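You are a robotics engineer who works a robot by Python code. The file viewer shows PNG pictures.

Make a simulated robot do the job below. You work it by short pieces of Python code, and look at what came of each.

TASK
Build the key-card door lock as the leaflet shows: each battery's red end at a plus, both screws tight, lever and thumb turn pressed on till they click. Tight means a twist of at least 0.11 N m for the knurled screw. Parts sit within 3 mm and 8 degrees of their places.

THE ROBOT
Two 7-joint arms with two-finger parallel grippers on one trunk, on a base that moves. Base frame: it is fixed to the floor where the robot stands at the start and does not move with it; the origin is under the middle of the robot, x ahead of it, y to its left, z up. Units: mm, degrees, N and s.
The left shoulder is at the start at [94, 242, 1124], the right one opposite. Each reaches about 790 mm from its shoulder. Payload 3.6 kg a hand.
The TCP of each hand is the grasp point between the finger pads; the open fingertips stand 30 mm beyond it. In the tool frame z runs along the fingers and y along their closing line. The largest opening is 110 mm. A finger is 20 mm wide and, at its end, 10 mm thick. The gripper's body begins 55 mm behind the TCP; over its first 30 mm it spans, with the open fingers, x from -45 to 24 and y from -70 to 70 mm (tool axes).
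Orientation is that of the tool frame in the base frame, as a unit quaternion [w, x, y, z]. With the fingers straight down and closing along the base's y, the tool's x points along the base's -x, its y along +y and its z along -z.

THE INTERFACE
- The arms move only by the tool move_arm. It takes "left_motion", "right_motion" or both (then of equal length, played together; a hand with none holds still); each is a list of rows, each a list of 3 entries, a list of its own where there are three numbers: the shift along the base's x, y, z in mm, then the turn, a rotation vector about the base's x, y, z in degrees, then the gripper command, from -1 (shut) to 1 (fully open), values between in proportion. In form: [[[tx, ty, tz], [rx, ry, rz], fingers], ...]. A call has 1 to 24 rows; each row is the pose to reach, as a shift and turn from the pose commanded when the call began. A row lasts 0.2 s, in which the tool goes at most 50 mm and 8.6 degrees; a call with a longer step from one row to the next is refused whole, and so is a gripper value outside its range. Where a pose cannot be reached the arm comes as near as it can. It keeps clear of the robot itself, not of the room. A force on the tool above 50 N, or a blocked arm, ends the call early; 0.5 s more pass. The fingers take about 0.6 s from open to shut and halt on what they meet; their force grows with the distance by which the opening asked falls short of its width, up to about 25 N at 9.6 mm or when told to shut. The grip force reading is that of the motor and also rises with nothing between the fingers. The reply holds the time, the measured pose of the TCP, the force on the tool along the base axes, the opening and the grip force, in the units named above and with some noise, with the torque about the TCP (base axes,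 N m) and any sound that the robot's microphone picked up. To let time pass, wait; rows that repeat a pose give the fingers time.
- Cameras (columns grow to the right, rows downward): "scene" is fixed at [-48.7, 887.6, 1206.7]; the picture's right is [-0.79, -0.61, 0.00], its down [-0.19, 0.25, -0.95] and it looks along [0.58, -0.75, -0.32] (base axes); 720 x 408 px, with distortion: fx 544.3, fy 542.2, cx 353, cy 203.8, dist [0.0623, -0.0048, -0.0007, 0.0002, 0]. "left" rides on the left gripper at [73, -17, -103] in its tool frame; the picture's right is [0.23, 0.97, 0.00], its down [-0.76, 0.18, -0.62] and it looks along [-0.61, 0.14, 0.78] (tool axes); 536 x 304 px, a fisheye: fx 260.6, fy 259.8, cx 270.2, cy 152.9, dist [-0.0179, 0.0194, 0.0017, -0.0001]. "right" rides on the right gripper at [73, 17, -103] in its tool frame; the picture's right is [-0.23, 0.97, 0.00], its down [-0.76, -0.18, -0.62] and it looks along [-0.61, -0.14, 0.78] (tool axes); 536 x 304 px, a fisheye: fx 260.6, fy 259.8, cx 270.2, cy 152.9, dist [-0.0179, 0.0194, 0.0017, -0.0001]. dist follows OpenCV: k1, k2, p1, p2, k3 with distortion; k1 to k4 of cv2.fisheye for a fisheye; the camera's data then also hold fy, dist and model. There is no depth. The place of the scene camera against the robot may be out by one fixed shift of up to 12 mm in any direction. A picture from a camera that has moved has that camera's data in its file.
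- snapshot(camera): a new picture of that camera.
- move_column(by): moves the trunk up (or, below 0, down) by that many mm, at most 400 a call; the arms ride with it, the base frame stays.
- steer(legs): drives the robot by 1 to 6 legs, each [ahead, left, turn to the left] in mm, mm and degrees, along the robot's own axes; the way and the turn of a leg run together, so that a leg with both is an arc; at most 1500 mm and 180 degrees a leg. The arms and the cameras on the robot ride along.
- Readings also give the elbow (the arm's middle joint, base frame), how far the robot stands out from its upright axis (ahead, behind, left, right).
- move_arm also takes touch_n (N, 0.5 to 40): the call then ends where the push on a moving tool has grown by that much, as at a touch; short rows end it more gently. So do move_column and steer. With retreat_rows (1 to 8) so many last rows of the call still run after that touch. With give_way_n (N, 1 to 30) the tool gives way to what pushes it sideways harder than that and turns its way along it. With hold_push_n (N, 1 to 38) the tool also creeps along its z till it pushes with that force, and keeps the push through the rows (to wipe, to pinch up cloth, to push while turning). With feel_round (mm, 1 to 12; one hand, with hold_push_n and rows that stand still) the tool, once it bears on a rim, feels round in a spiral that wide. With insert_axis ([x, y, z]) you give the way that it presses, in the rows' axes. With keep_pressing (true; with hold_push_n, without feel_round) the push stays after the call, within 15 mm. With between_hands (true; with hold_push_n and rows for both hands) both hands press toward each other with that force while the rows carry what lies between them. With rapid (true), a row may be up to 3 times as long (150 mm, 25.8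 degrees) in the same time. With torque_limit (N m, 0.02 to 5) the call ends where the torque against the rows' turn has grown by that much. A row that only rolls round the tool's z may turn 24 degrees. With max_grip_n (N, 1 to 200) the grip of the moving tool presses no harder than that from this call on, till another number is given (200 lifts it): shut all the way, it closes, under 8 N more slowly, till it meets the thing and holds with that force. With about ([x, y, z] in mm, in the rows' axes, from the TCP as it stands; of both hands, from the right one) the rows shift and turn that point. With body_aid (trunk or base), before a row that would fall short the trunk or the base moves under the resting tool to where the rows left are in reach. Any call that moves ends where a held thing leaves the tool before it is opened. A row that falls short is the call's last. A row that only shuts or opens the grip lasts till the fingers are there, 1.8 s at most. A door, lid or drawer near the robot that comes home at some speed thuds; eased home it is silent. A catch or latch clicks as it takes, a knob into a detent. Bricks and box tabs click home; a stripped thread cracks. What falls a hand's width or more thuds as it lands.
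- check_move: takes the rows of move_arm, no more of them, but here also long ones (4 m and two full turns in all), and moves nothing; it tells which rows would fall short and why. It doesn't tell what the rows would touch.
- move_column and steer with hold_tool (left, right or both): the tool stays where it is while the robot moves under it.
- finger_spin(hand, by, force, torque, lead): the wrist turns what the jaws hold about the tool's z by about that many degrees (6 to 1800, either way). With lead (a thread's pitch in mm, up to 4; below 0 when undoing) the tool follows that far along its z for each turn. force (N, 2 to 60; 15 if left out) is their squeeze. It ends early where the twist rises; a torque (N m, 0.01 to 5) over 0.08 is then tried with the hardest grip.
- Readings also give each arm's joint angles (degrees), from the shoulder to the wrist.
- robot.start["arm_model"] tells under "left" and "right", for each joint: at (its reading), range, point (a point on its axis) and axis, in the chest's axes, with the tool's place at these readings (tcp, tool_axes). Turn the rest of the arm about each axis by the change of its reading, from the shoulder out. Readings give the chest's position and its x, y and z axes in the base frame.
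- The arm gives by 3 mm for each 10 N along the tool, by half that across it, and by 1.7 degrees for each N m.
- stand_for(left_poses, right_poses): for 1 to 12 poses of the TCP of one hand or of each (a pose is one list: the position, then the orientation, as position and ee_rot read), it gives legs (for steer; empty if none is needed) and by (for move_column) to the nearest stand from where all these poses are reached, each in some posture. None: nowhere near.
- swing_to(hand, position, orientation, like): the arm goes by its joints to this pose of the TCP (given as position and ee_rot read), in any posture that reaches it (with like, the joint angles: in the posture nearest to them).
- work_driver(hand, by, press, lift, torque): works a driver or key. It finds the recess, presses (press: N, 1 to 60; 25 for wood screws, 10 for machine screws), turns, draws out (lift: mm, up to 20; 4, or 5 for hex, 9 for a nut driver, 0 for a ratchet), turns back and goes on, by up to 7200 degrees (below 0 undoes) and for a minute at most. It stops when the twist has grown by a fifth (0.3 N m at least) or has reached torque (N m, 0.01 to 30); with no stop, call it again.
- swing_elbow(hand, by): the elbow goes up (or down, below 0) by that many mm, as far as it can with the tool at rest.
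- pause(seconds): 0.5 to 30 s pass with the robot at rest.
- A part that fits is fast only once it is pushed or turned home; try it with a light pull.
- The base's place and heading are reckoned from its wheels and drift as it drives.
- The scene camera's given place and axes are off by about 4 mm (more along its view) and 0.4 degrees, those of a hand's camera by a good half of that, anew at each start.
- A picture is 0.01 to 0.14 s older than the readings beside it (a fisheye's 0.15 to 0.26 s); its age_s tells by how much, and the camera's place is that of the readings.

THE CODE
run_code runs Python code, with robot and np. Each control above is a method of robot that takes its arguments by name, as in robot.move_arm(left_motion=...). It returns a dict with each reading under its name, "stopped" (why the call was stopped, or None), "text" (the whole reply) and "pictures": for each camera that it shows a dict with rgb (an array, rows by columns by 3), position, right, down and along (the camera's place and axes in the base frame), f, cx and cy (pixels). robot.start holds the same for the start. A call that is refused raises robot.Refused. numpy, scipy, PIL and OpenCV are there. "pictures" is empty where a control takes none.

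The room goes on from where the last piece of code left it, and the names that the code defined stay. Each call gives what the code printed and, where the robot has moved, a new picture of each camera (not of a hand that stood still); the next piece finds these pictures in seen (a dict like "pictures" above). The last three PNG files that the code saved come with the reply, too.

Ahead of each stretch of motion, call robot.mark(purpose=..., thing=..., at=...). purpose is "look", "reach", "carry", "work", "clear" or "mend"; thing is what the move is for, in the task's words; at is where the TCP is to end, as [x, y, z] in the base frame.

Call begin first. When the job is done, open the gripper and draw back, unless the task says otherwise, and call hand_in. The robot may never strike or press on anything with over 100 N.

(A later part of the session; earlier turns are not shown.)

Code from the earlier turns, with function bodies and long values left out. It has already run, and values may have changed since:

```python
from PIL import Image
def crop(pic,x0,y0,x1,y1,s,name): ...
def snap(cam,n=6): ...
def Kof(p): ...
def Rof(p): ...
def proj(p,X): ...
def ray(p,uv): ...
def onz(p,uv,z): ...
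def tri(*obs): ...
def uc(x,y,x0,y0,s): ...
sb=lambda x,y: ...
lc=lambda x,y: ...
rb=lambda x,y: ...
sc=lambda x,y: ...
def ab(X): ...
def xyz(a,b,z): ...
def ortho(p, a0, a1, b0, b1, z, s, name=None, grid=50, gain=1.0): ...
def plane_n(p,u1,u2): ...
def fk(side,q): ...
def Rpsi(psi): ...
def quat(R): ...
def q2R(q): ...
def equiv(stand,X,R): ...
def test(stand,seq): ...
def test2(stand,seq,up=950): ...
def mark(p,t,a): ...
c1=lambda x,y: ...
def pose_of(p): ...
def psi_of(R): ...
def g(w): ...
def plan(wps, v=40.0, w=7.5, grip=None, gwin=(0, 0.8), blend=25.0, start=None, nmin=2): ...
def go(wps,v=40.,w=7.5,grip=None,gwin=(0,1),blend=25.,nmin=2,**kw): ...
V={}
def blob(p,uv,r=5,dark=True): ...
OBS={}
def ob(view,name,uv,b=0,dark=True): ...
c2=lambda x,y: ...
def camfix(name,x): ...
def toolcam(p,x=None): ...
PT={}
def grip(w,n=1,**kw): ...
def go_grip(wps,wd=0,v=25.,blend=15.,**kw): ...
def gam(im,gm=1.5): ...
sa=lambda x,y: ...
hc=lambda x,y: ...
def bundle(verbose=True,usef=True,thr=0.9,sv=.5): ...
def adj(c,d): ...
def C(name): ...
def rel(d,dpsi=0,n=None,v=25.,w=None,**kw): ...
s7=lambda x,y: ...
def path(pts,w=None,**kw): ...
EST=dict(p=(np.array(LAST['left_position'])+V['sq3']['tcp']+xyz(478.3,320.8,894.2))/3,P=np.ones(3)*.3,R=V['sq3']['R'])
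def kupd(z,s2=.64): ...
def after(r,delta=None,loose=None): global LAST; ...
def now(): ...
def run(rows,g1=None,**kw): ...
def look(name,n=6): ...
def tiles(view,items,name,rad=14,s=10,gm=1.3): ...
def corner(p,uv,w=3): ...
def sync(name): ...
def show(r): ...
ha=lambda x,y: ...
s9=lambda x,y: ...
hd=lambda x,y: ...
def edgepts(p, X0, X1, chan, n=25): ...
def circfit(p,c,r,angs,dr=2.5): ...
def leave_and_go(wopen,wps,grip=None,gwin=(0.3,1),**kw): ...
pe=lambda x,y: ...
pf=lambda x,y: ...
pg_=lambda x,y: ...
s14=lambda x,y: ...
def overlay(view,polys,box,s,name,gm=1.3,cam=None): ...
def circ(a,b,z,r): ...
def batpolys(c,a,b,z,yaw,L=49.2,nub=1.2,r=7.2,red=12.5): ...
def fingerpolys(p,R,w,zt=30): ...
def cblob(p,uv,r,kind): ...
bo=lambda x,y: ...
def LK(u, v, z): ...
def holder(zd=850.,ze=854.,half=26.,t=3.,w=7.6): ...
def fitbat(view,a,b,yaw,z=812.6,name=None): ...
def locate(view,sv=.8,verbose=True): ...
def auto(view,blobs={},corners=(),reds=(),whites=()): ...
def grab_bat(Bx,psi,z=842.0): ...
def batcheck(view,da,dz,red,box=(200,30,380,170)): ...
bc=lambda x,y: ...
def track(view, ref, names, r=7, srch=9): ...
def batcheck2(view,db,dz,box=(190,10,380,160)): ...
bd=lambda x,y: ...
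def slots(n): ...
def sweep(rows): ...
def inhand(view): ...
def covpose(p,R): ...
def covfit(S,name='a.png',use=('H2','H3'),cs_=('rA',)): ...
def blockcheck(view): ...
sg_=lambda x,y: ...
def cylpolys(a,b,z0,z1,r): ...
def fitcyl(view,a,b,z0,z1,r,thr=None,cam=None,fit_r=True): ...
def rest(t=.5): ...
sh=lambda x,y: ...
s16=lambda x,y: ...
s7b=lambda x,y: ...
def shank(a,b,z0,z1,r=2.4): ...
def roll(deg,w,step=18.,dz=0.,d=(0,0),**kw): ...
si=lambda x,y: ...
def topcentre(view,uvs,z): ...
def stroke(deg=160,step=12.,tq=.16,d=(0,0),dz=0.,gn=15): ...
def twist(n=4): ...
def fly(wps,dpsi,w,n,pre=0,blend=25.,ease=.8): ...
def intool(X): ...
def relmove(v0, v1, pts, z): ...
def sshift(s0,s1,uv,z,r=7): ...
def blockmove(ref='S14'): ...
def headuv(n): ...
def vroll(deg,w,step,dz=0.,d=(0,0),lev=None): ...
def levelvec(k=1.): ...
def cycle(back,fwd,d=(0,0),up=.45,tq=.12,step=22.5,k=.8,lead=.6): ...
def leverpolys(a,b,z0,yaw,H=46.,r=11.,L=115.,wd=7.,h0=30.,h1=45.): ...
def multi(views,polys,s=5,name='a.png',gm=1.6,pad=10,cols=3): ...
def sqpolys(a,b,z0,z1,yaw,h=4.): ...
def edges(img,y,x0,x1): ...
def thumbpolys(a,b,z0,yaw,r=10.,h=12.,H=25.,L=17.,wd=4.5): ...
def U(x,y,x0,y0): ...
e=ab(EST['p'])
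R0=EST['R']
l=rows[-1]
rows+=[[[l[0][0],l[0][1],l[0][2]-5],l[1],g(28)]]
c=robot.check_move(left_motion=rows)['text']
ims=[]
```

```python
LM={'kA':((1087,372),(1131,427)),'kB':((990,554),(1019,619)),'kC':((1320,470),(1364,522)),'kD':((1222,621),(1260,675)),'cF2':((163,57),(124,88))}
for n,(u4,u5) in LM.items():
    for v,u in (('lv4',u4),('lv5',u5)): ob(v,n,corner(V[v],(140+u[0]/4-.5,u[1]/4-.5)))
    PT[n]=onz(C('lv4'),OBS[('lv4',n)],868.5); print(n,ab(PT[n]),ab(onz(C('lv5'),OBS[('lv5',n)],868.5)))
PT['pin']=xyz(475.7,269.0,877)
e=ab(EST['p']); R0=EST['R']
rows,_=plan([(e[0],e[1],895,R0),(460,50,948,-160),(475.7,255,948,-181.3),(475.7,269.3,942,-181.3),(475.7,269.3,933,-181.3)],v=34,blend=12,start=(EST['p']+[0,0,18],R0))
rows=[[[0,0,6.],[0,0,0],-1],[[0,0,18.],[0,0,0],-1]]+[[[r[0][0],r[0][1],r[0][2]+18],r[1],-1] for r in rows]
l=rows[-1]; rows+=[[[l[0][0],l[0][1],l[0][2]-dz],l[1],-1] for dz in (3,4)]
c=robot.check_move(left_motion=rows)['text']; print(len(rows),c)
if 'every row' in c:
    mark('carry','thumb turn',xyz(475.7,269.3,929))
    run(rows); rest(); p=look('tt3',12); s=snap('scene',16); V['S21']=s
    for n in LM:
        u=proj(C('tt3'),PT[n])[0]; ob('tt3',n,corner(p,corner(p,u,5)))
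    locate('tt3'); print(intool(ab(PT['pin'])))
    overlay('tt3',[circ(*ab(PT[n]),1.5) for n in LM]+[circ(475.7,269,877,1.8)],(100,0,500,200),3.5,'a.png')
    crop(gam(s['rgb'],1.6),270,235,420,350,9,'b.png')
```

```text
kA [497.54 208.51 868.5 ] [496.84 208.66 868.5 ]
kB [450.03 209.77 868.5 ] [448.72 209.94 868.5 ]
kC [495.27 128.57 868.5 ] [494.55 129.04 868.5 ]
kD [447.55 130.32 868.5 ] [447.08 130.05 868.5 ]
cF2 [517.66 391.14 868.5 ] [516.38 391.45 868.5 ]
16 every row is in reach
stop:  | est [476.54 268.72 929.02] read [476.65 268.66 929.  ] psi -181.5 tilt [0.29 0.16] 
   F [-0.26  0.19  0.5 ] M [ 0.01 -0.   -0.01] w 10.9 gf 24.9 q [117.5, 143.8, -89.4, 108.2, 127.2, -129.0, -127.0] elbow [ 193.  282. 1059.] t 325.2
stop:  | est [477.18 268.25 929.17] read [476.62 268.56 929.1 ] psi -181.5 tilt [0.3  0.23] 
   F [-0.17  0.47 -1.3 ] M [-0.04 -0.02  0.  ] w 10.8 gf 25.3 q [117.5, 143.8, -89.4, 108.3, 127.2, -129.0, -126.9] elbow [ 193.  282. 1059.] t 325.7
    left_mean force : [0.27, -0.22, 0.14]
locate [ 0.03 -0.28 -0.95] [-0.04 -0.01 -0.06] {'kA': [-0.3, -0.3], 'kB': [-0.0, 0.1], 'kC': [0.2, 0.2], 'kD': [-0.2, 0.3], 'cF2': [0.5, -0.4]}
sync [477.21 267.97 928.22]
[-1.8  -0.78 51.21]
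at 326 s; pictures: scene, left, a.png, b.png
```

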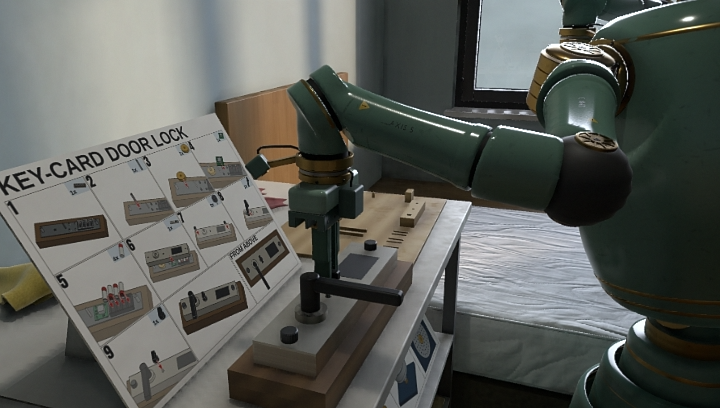

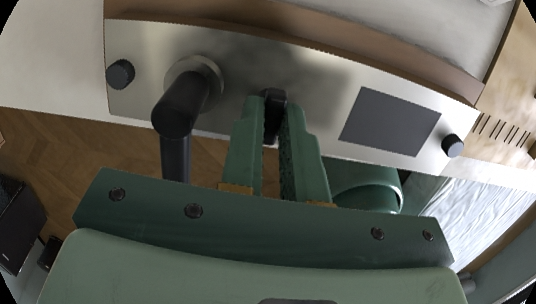

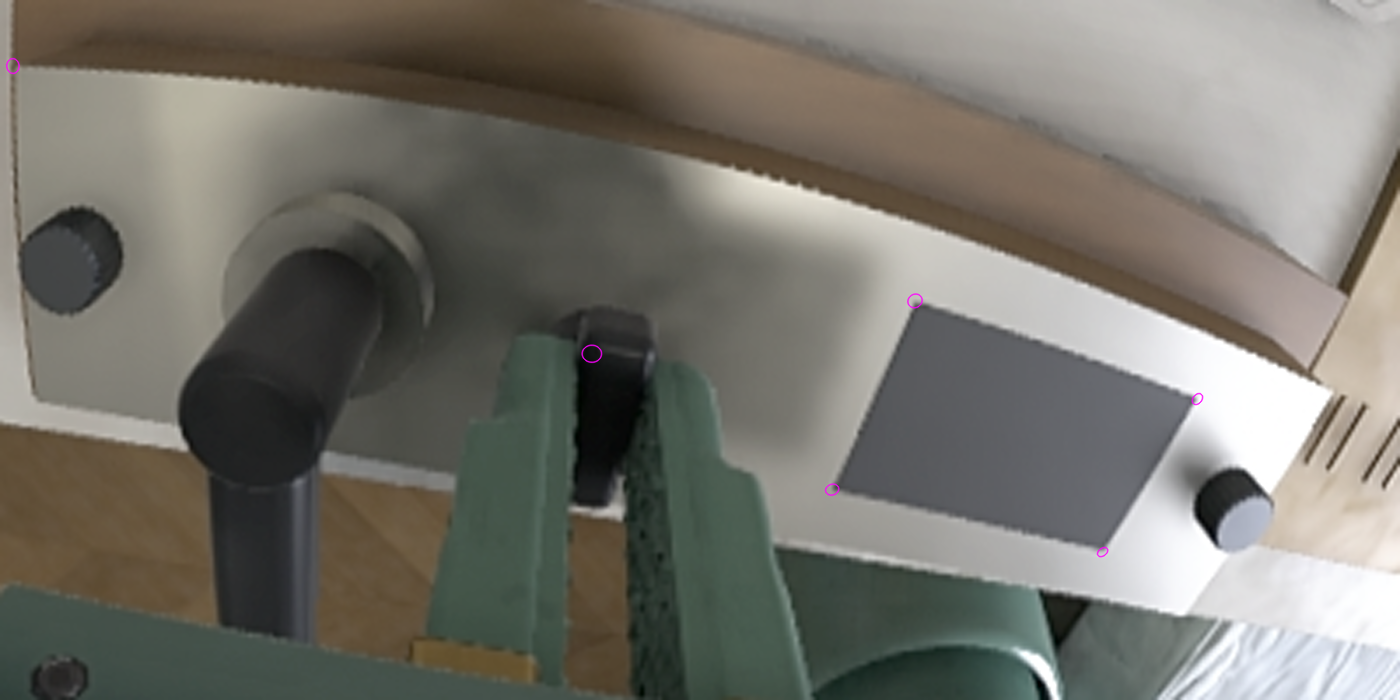

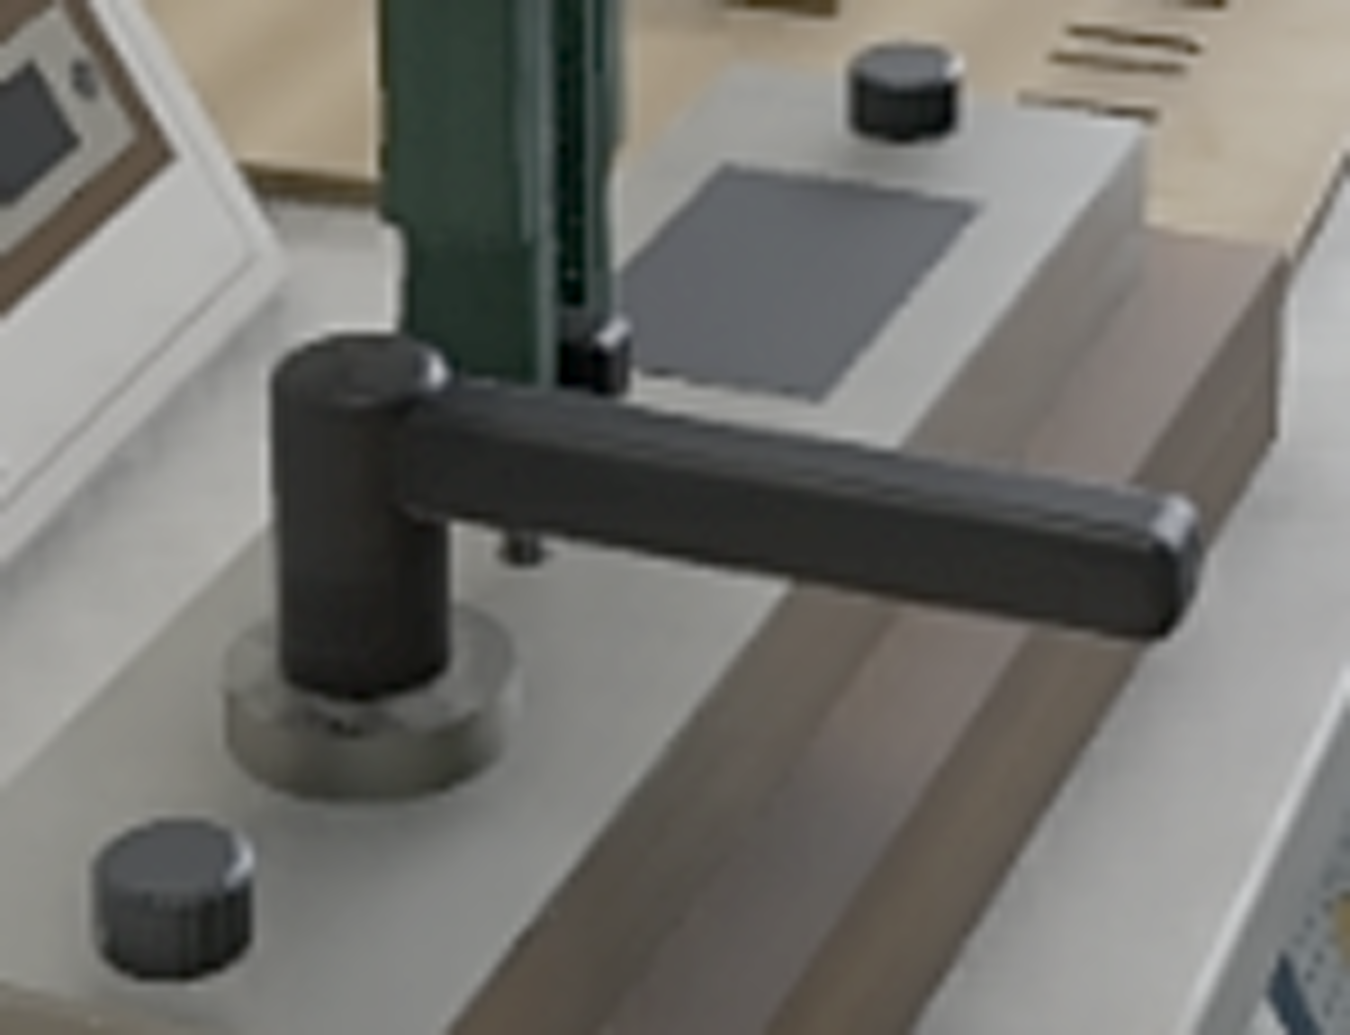

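```python
mark('carry','thumb turn',xyz(475.7,269.3,915.5))
path([(-.7,.5,-1.5),(-1.2,.85,-3),(-1.2,.85,-3)])
def loc(v):
    p=look(v,12)
    track(v,'tt3',list(LM)); locate(v); t=intool(ab(PT['pin'])); print(t); return t
t=loc('tt4')
```

```text
stop:  | est [475.92 269.29 925.14] read [475.27 269.61 925.5 ] psi -181.5 tilt [0.35 0.27] 
   F [0.19 0.26 0.8 ] M [-0.05 -0.03  0.  ] w 10.8 gf 25.3 q [118.0, 144.3, -89.9, 108.4, 126.6, -128.8, -127.4] elbow [ 191.  280. 1059.] t 326.4
locate [-0.1  -0.41  0.4 ] [-0.05 -0.   -0.03] {'kA': [-0.2, -0.3], 'kB': [0.0, 0.2], 'kC': [0.2, 0.3], 'kD': [-0.1, 0.2], 'cF2': [0.2, -0.2]}
sync [475.83 268.88 925.55]
[-0.42  0.12 48.55]
at 326 s; pictures: scene, left
```

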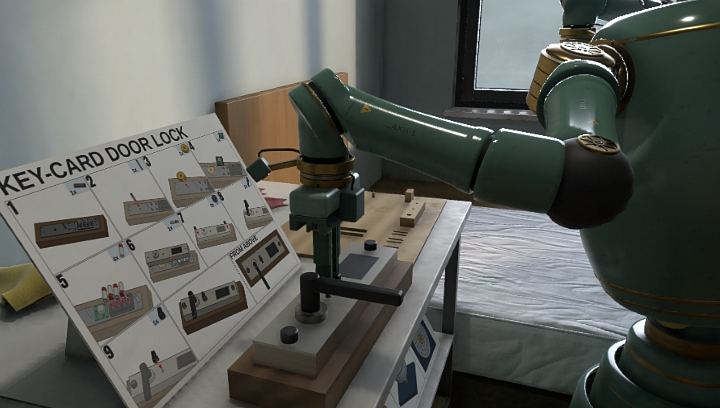

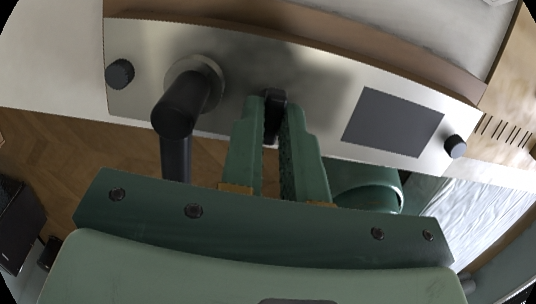

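```python
mark('work','thumb turn',xyz(475.6,269.0,915))
r=path([(-.2,.1,-z) for z in (1,2.5,4,5.5,7,8.5,10,11.2,12.4,13.5)],touch_n=6)
t=loc('tt5'); s=snap('scene',12); V['S22']=s
crop(gam(s['rgb'],1.6),290,260,370,325,14,'b.png')
```

```text
stop: stopped in row 10 (left hand): the force on the tool changed by as much as was asked; the commanded pose now l | est [476.   268.66 914.93] read [476.01 268.96 914.2 ] psi -181.4 tilt [0.42 0.07] 
   F [ 2.7   0.93 -1.2 ] M [ 0.03 -0.08  0.  ] w 10.8 gf 25.0 q [119.5, 144.7, -91.6, 108.4, 124.4, -127.9, -128.4] elbow [ 190.  280. 1050.] t 329.0
    heard : snap
locate [0.42 0.59 0.12] [ 0.02 -0.01 -0.06] {'kA': [0.1, -0.0], 'kB': [0.2, -0.0], 'kC': [-0.0, 0.2], 'kD': [-0.5, 0.0], 'cF2': [-0.2, -0.3]}
sync [476.43 269.25 915.05]
[-1.    0.32 38.05]
at 329 s; pictures: scene, left, b.png
```

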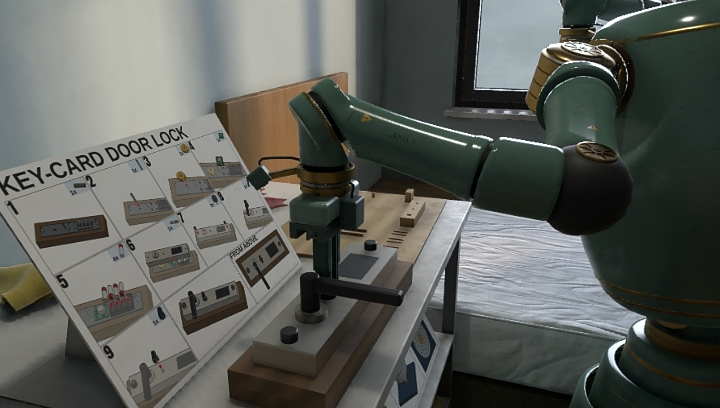

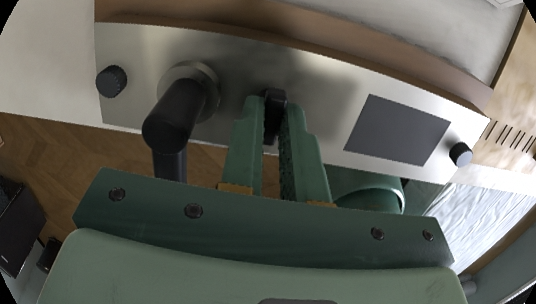

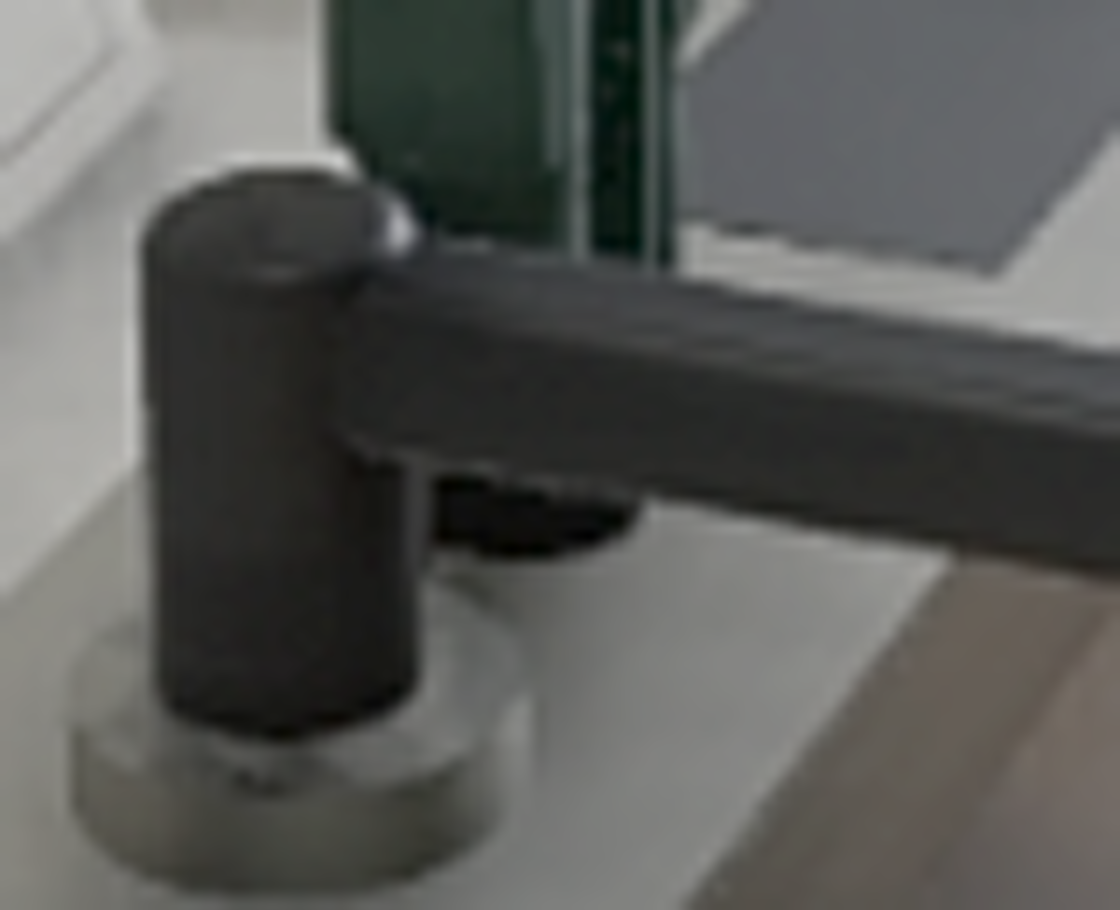

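```python
mark('work','thumb turn',EST['p']+[0,0,1])
r=path([(.3,.1,.9),(.4,.1,1.8),(.4,.1,1.8),(.4,.1,1.8)])
s=snap('scene',12); print(sshift(V['S22'],s,(328.,298.),868),sshift(V['S22'],s,(227.,369.),839))
```

```text
stop:  | est [476.51 269.34 915.51] read [476.14 269.03 914.2 ] psi -181.5 tilt [0.32 0.  ] 
   F [ 0.21 -3.   -6.6 ] M [-0.01 -0.05  0.02] w 10.8 gf 25.1 q [119.4, 144.7, -91.6, 108.2, 124.6, -127.8, -128.5] elbow [ 190.  278. 1050.] t 329.8
    left_mean force : [0.75, -2.64, -6.83]
(array([0.08, 0.24]), 1.0) (array([-0.05,  0.03]), 1.0)
at 330 s; pictures: scene
```

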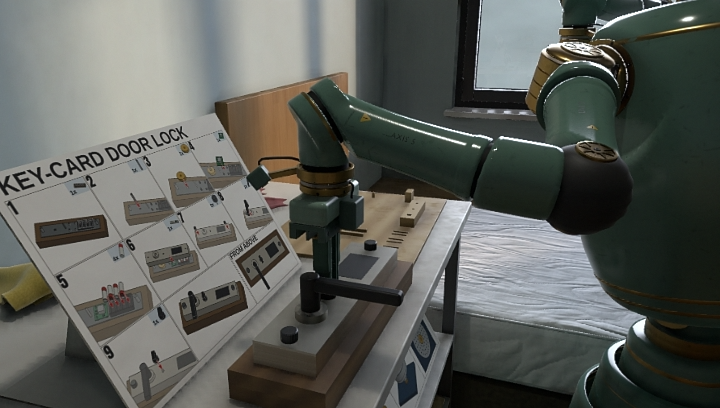

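```python
mark('clear','thumb turn',xyz(486,240,1040))
pts=[(0,0,-1,26),(0,0,8,26),(0,-1,32,26),(2,-6,62,26),(6,-17,92,70),(9,-26,115,70),(10,-29,125,70)]
rows=[[[float(x) for x in xyz(*q[:3])],[0,0,0],g(q[3])] for q in pts]
c=robot.check_move(left_motion=rows)['text']; print(c)
if 'every row' in c:
    run(rows); p=look('end',16); s=snap('scene',20); V['S23']=s
    crop(gam(p['rgb'],1.3),100,0,436,150,4.5,'a.png')
    cc=dict(C('end')); cc['rgb']=gam(p['rgb'],1.3); ortho(cc,400,560,50,430,880,4,'b.png',50)
    crop(gam(s['rgb'],1.5),200,170,480,408,5,'c.png')
```

```text
every row is in reach
stop:  | est [ 486.16  241.48 1041.41] read [ 485.17  243.35 1042.8 ] psi -181.4 tilt [-0.15  0.11] 
   F [1.04 0.3  0.  ] M [-0.02 -0.    0.01] w 69.3 gf 0.0 q [94.9, 139.8, -68.9, 106.9, 148.2, -131.2, -119.3] elbow [ 210.  285. 1155.] t 331.8
at 332 s; pictures: scene, left, a.png, b.png, c.png
```

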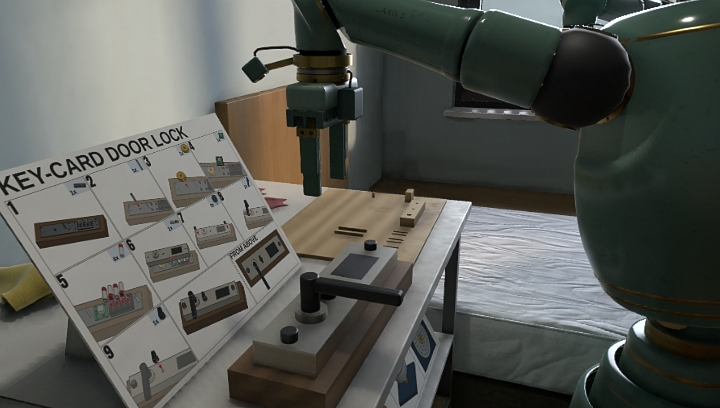

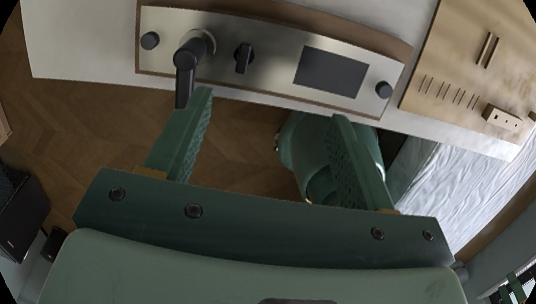

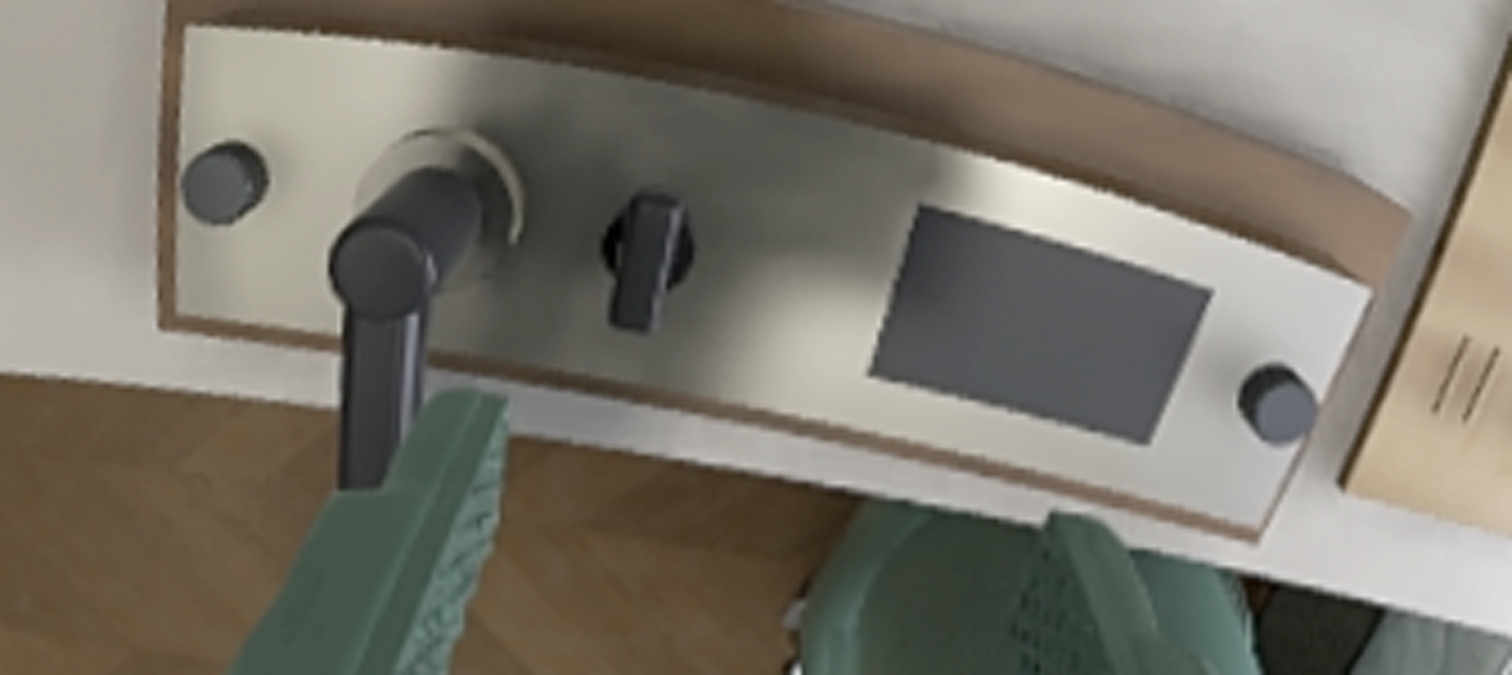

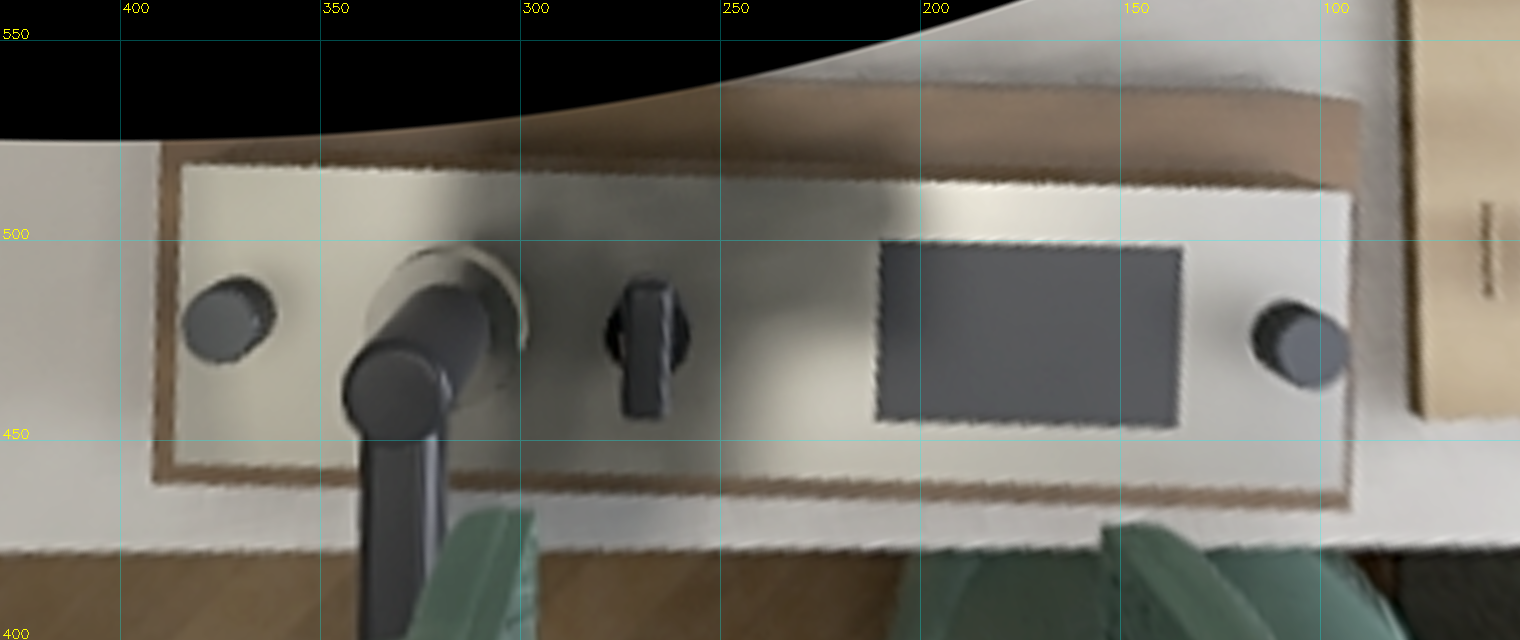

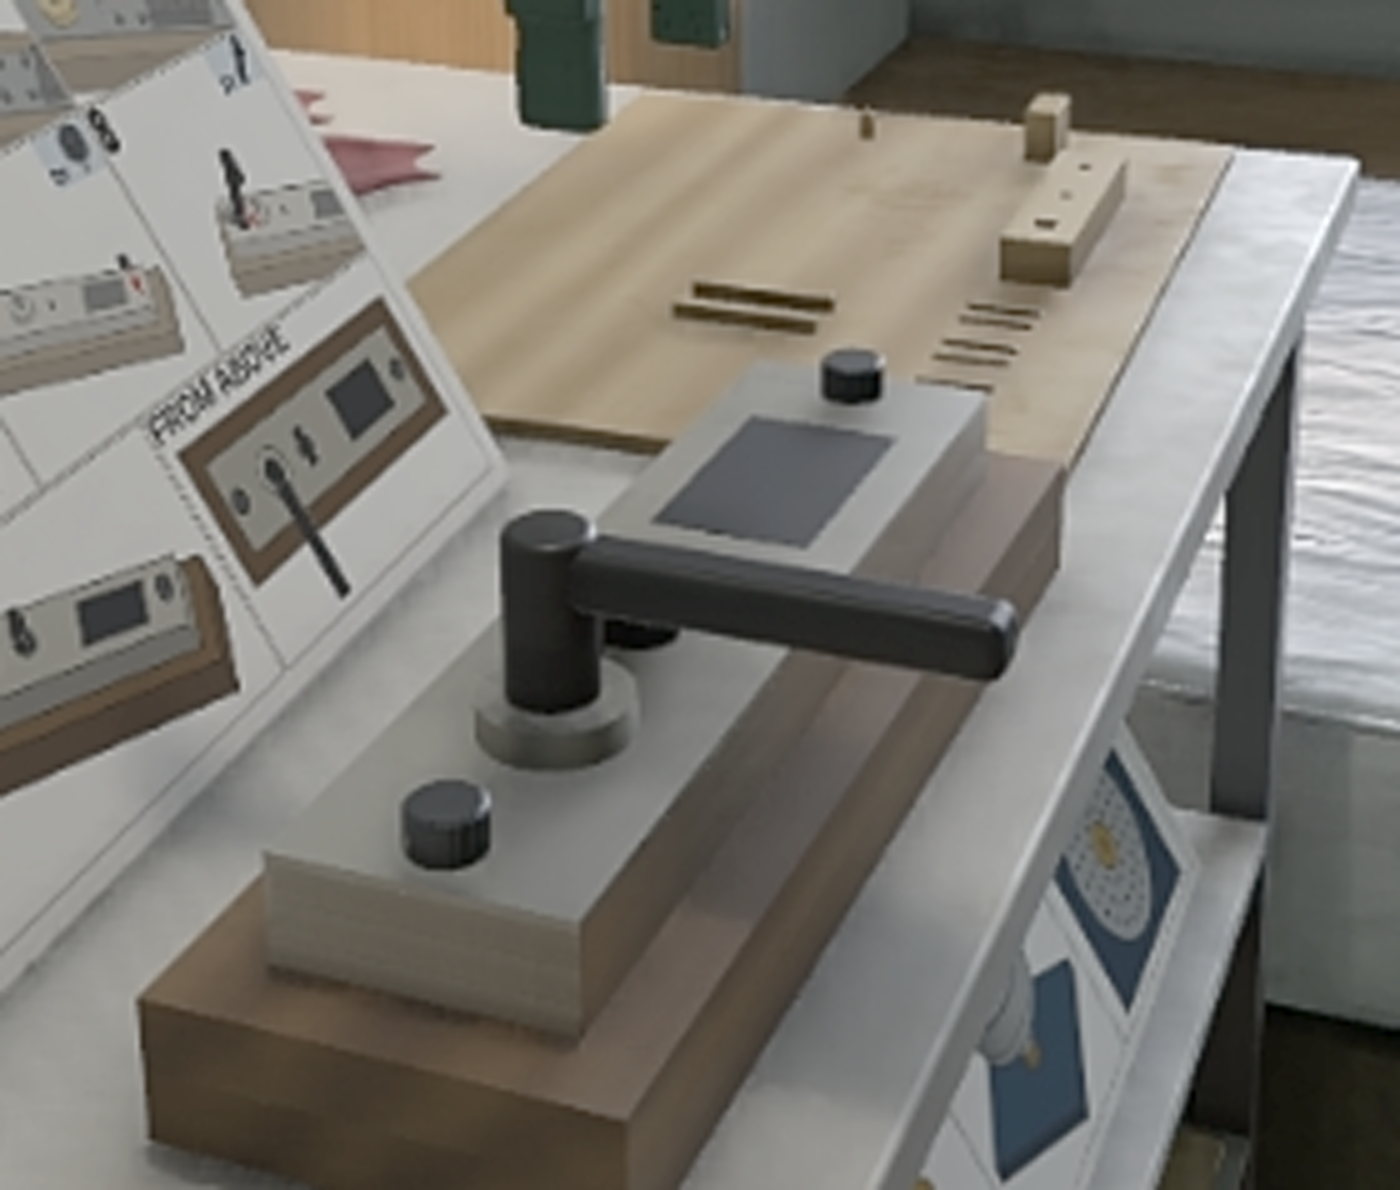

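Request:
hand_in()

```text
Handed in.
```

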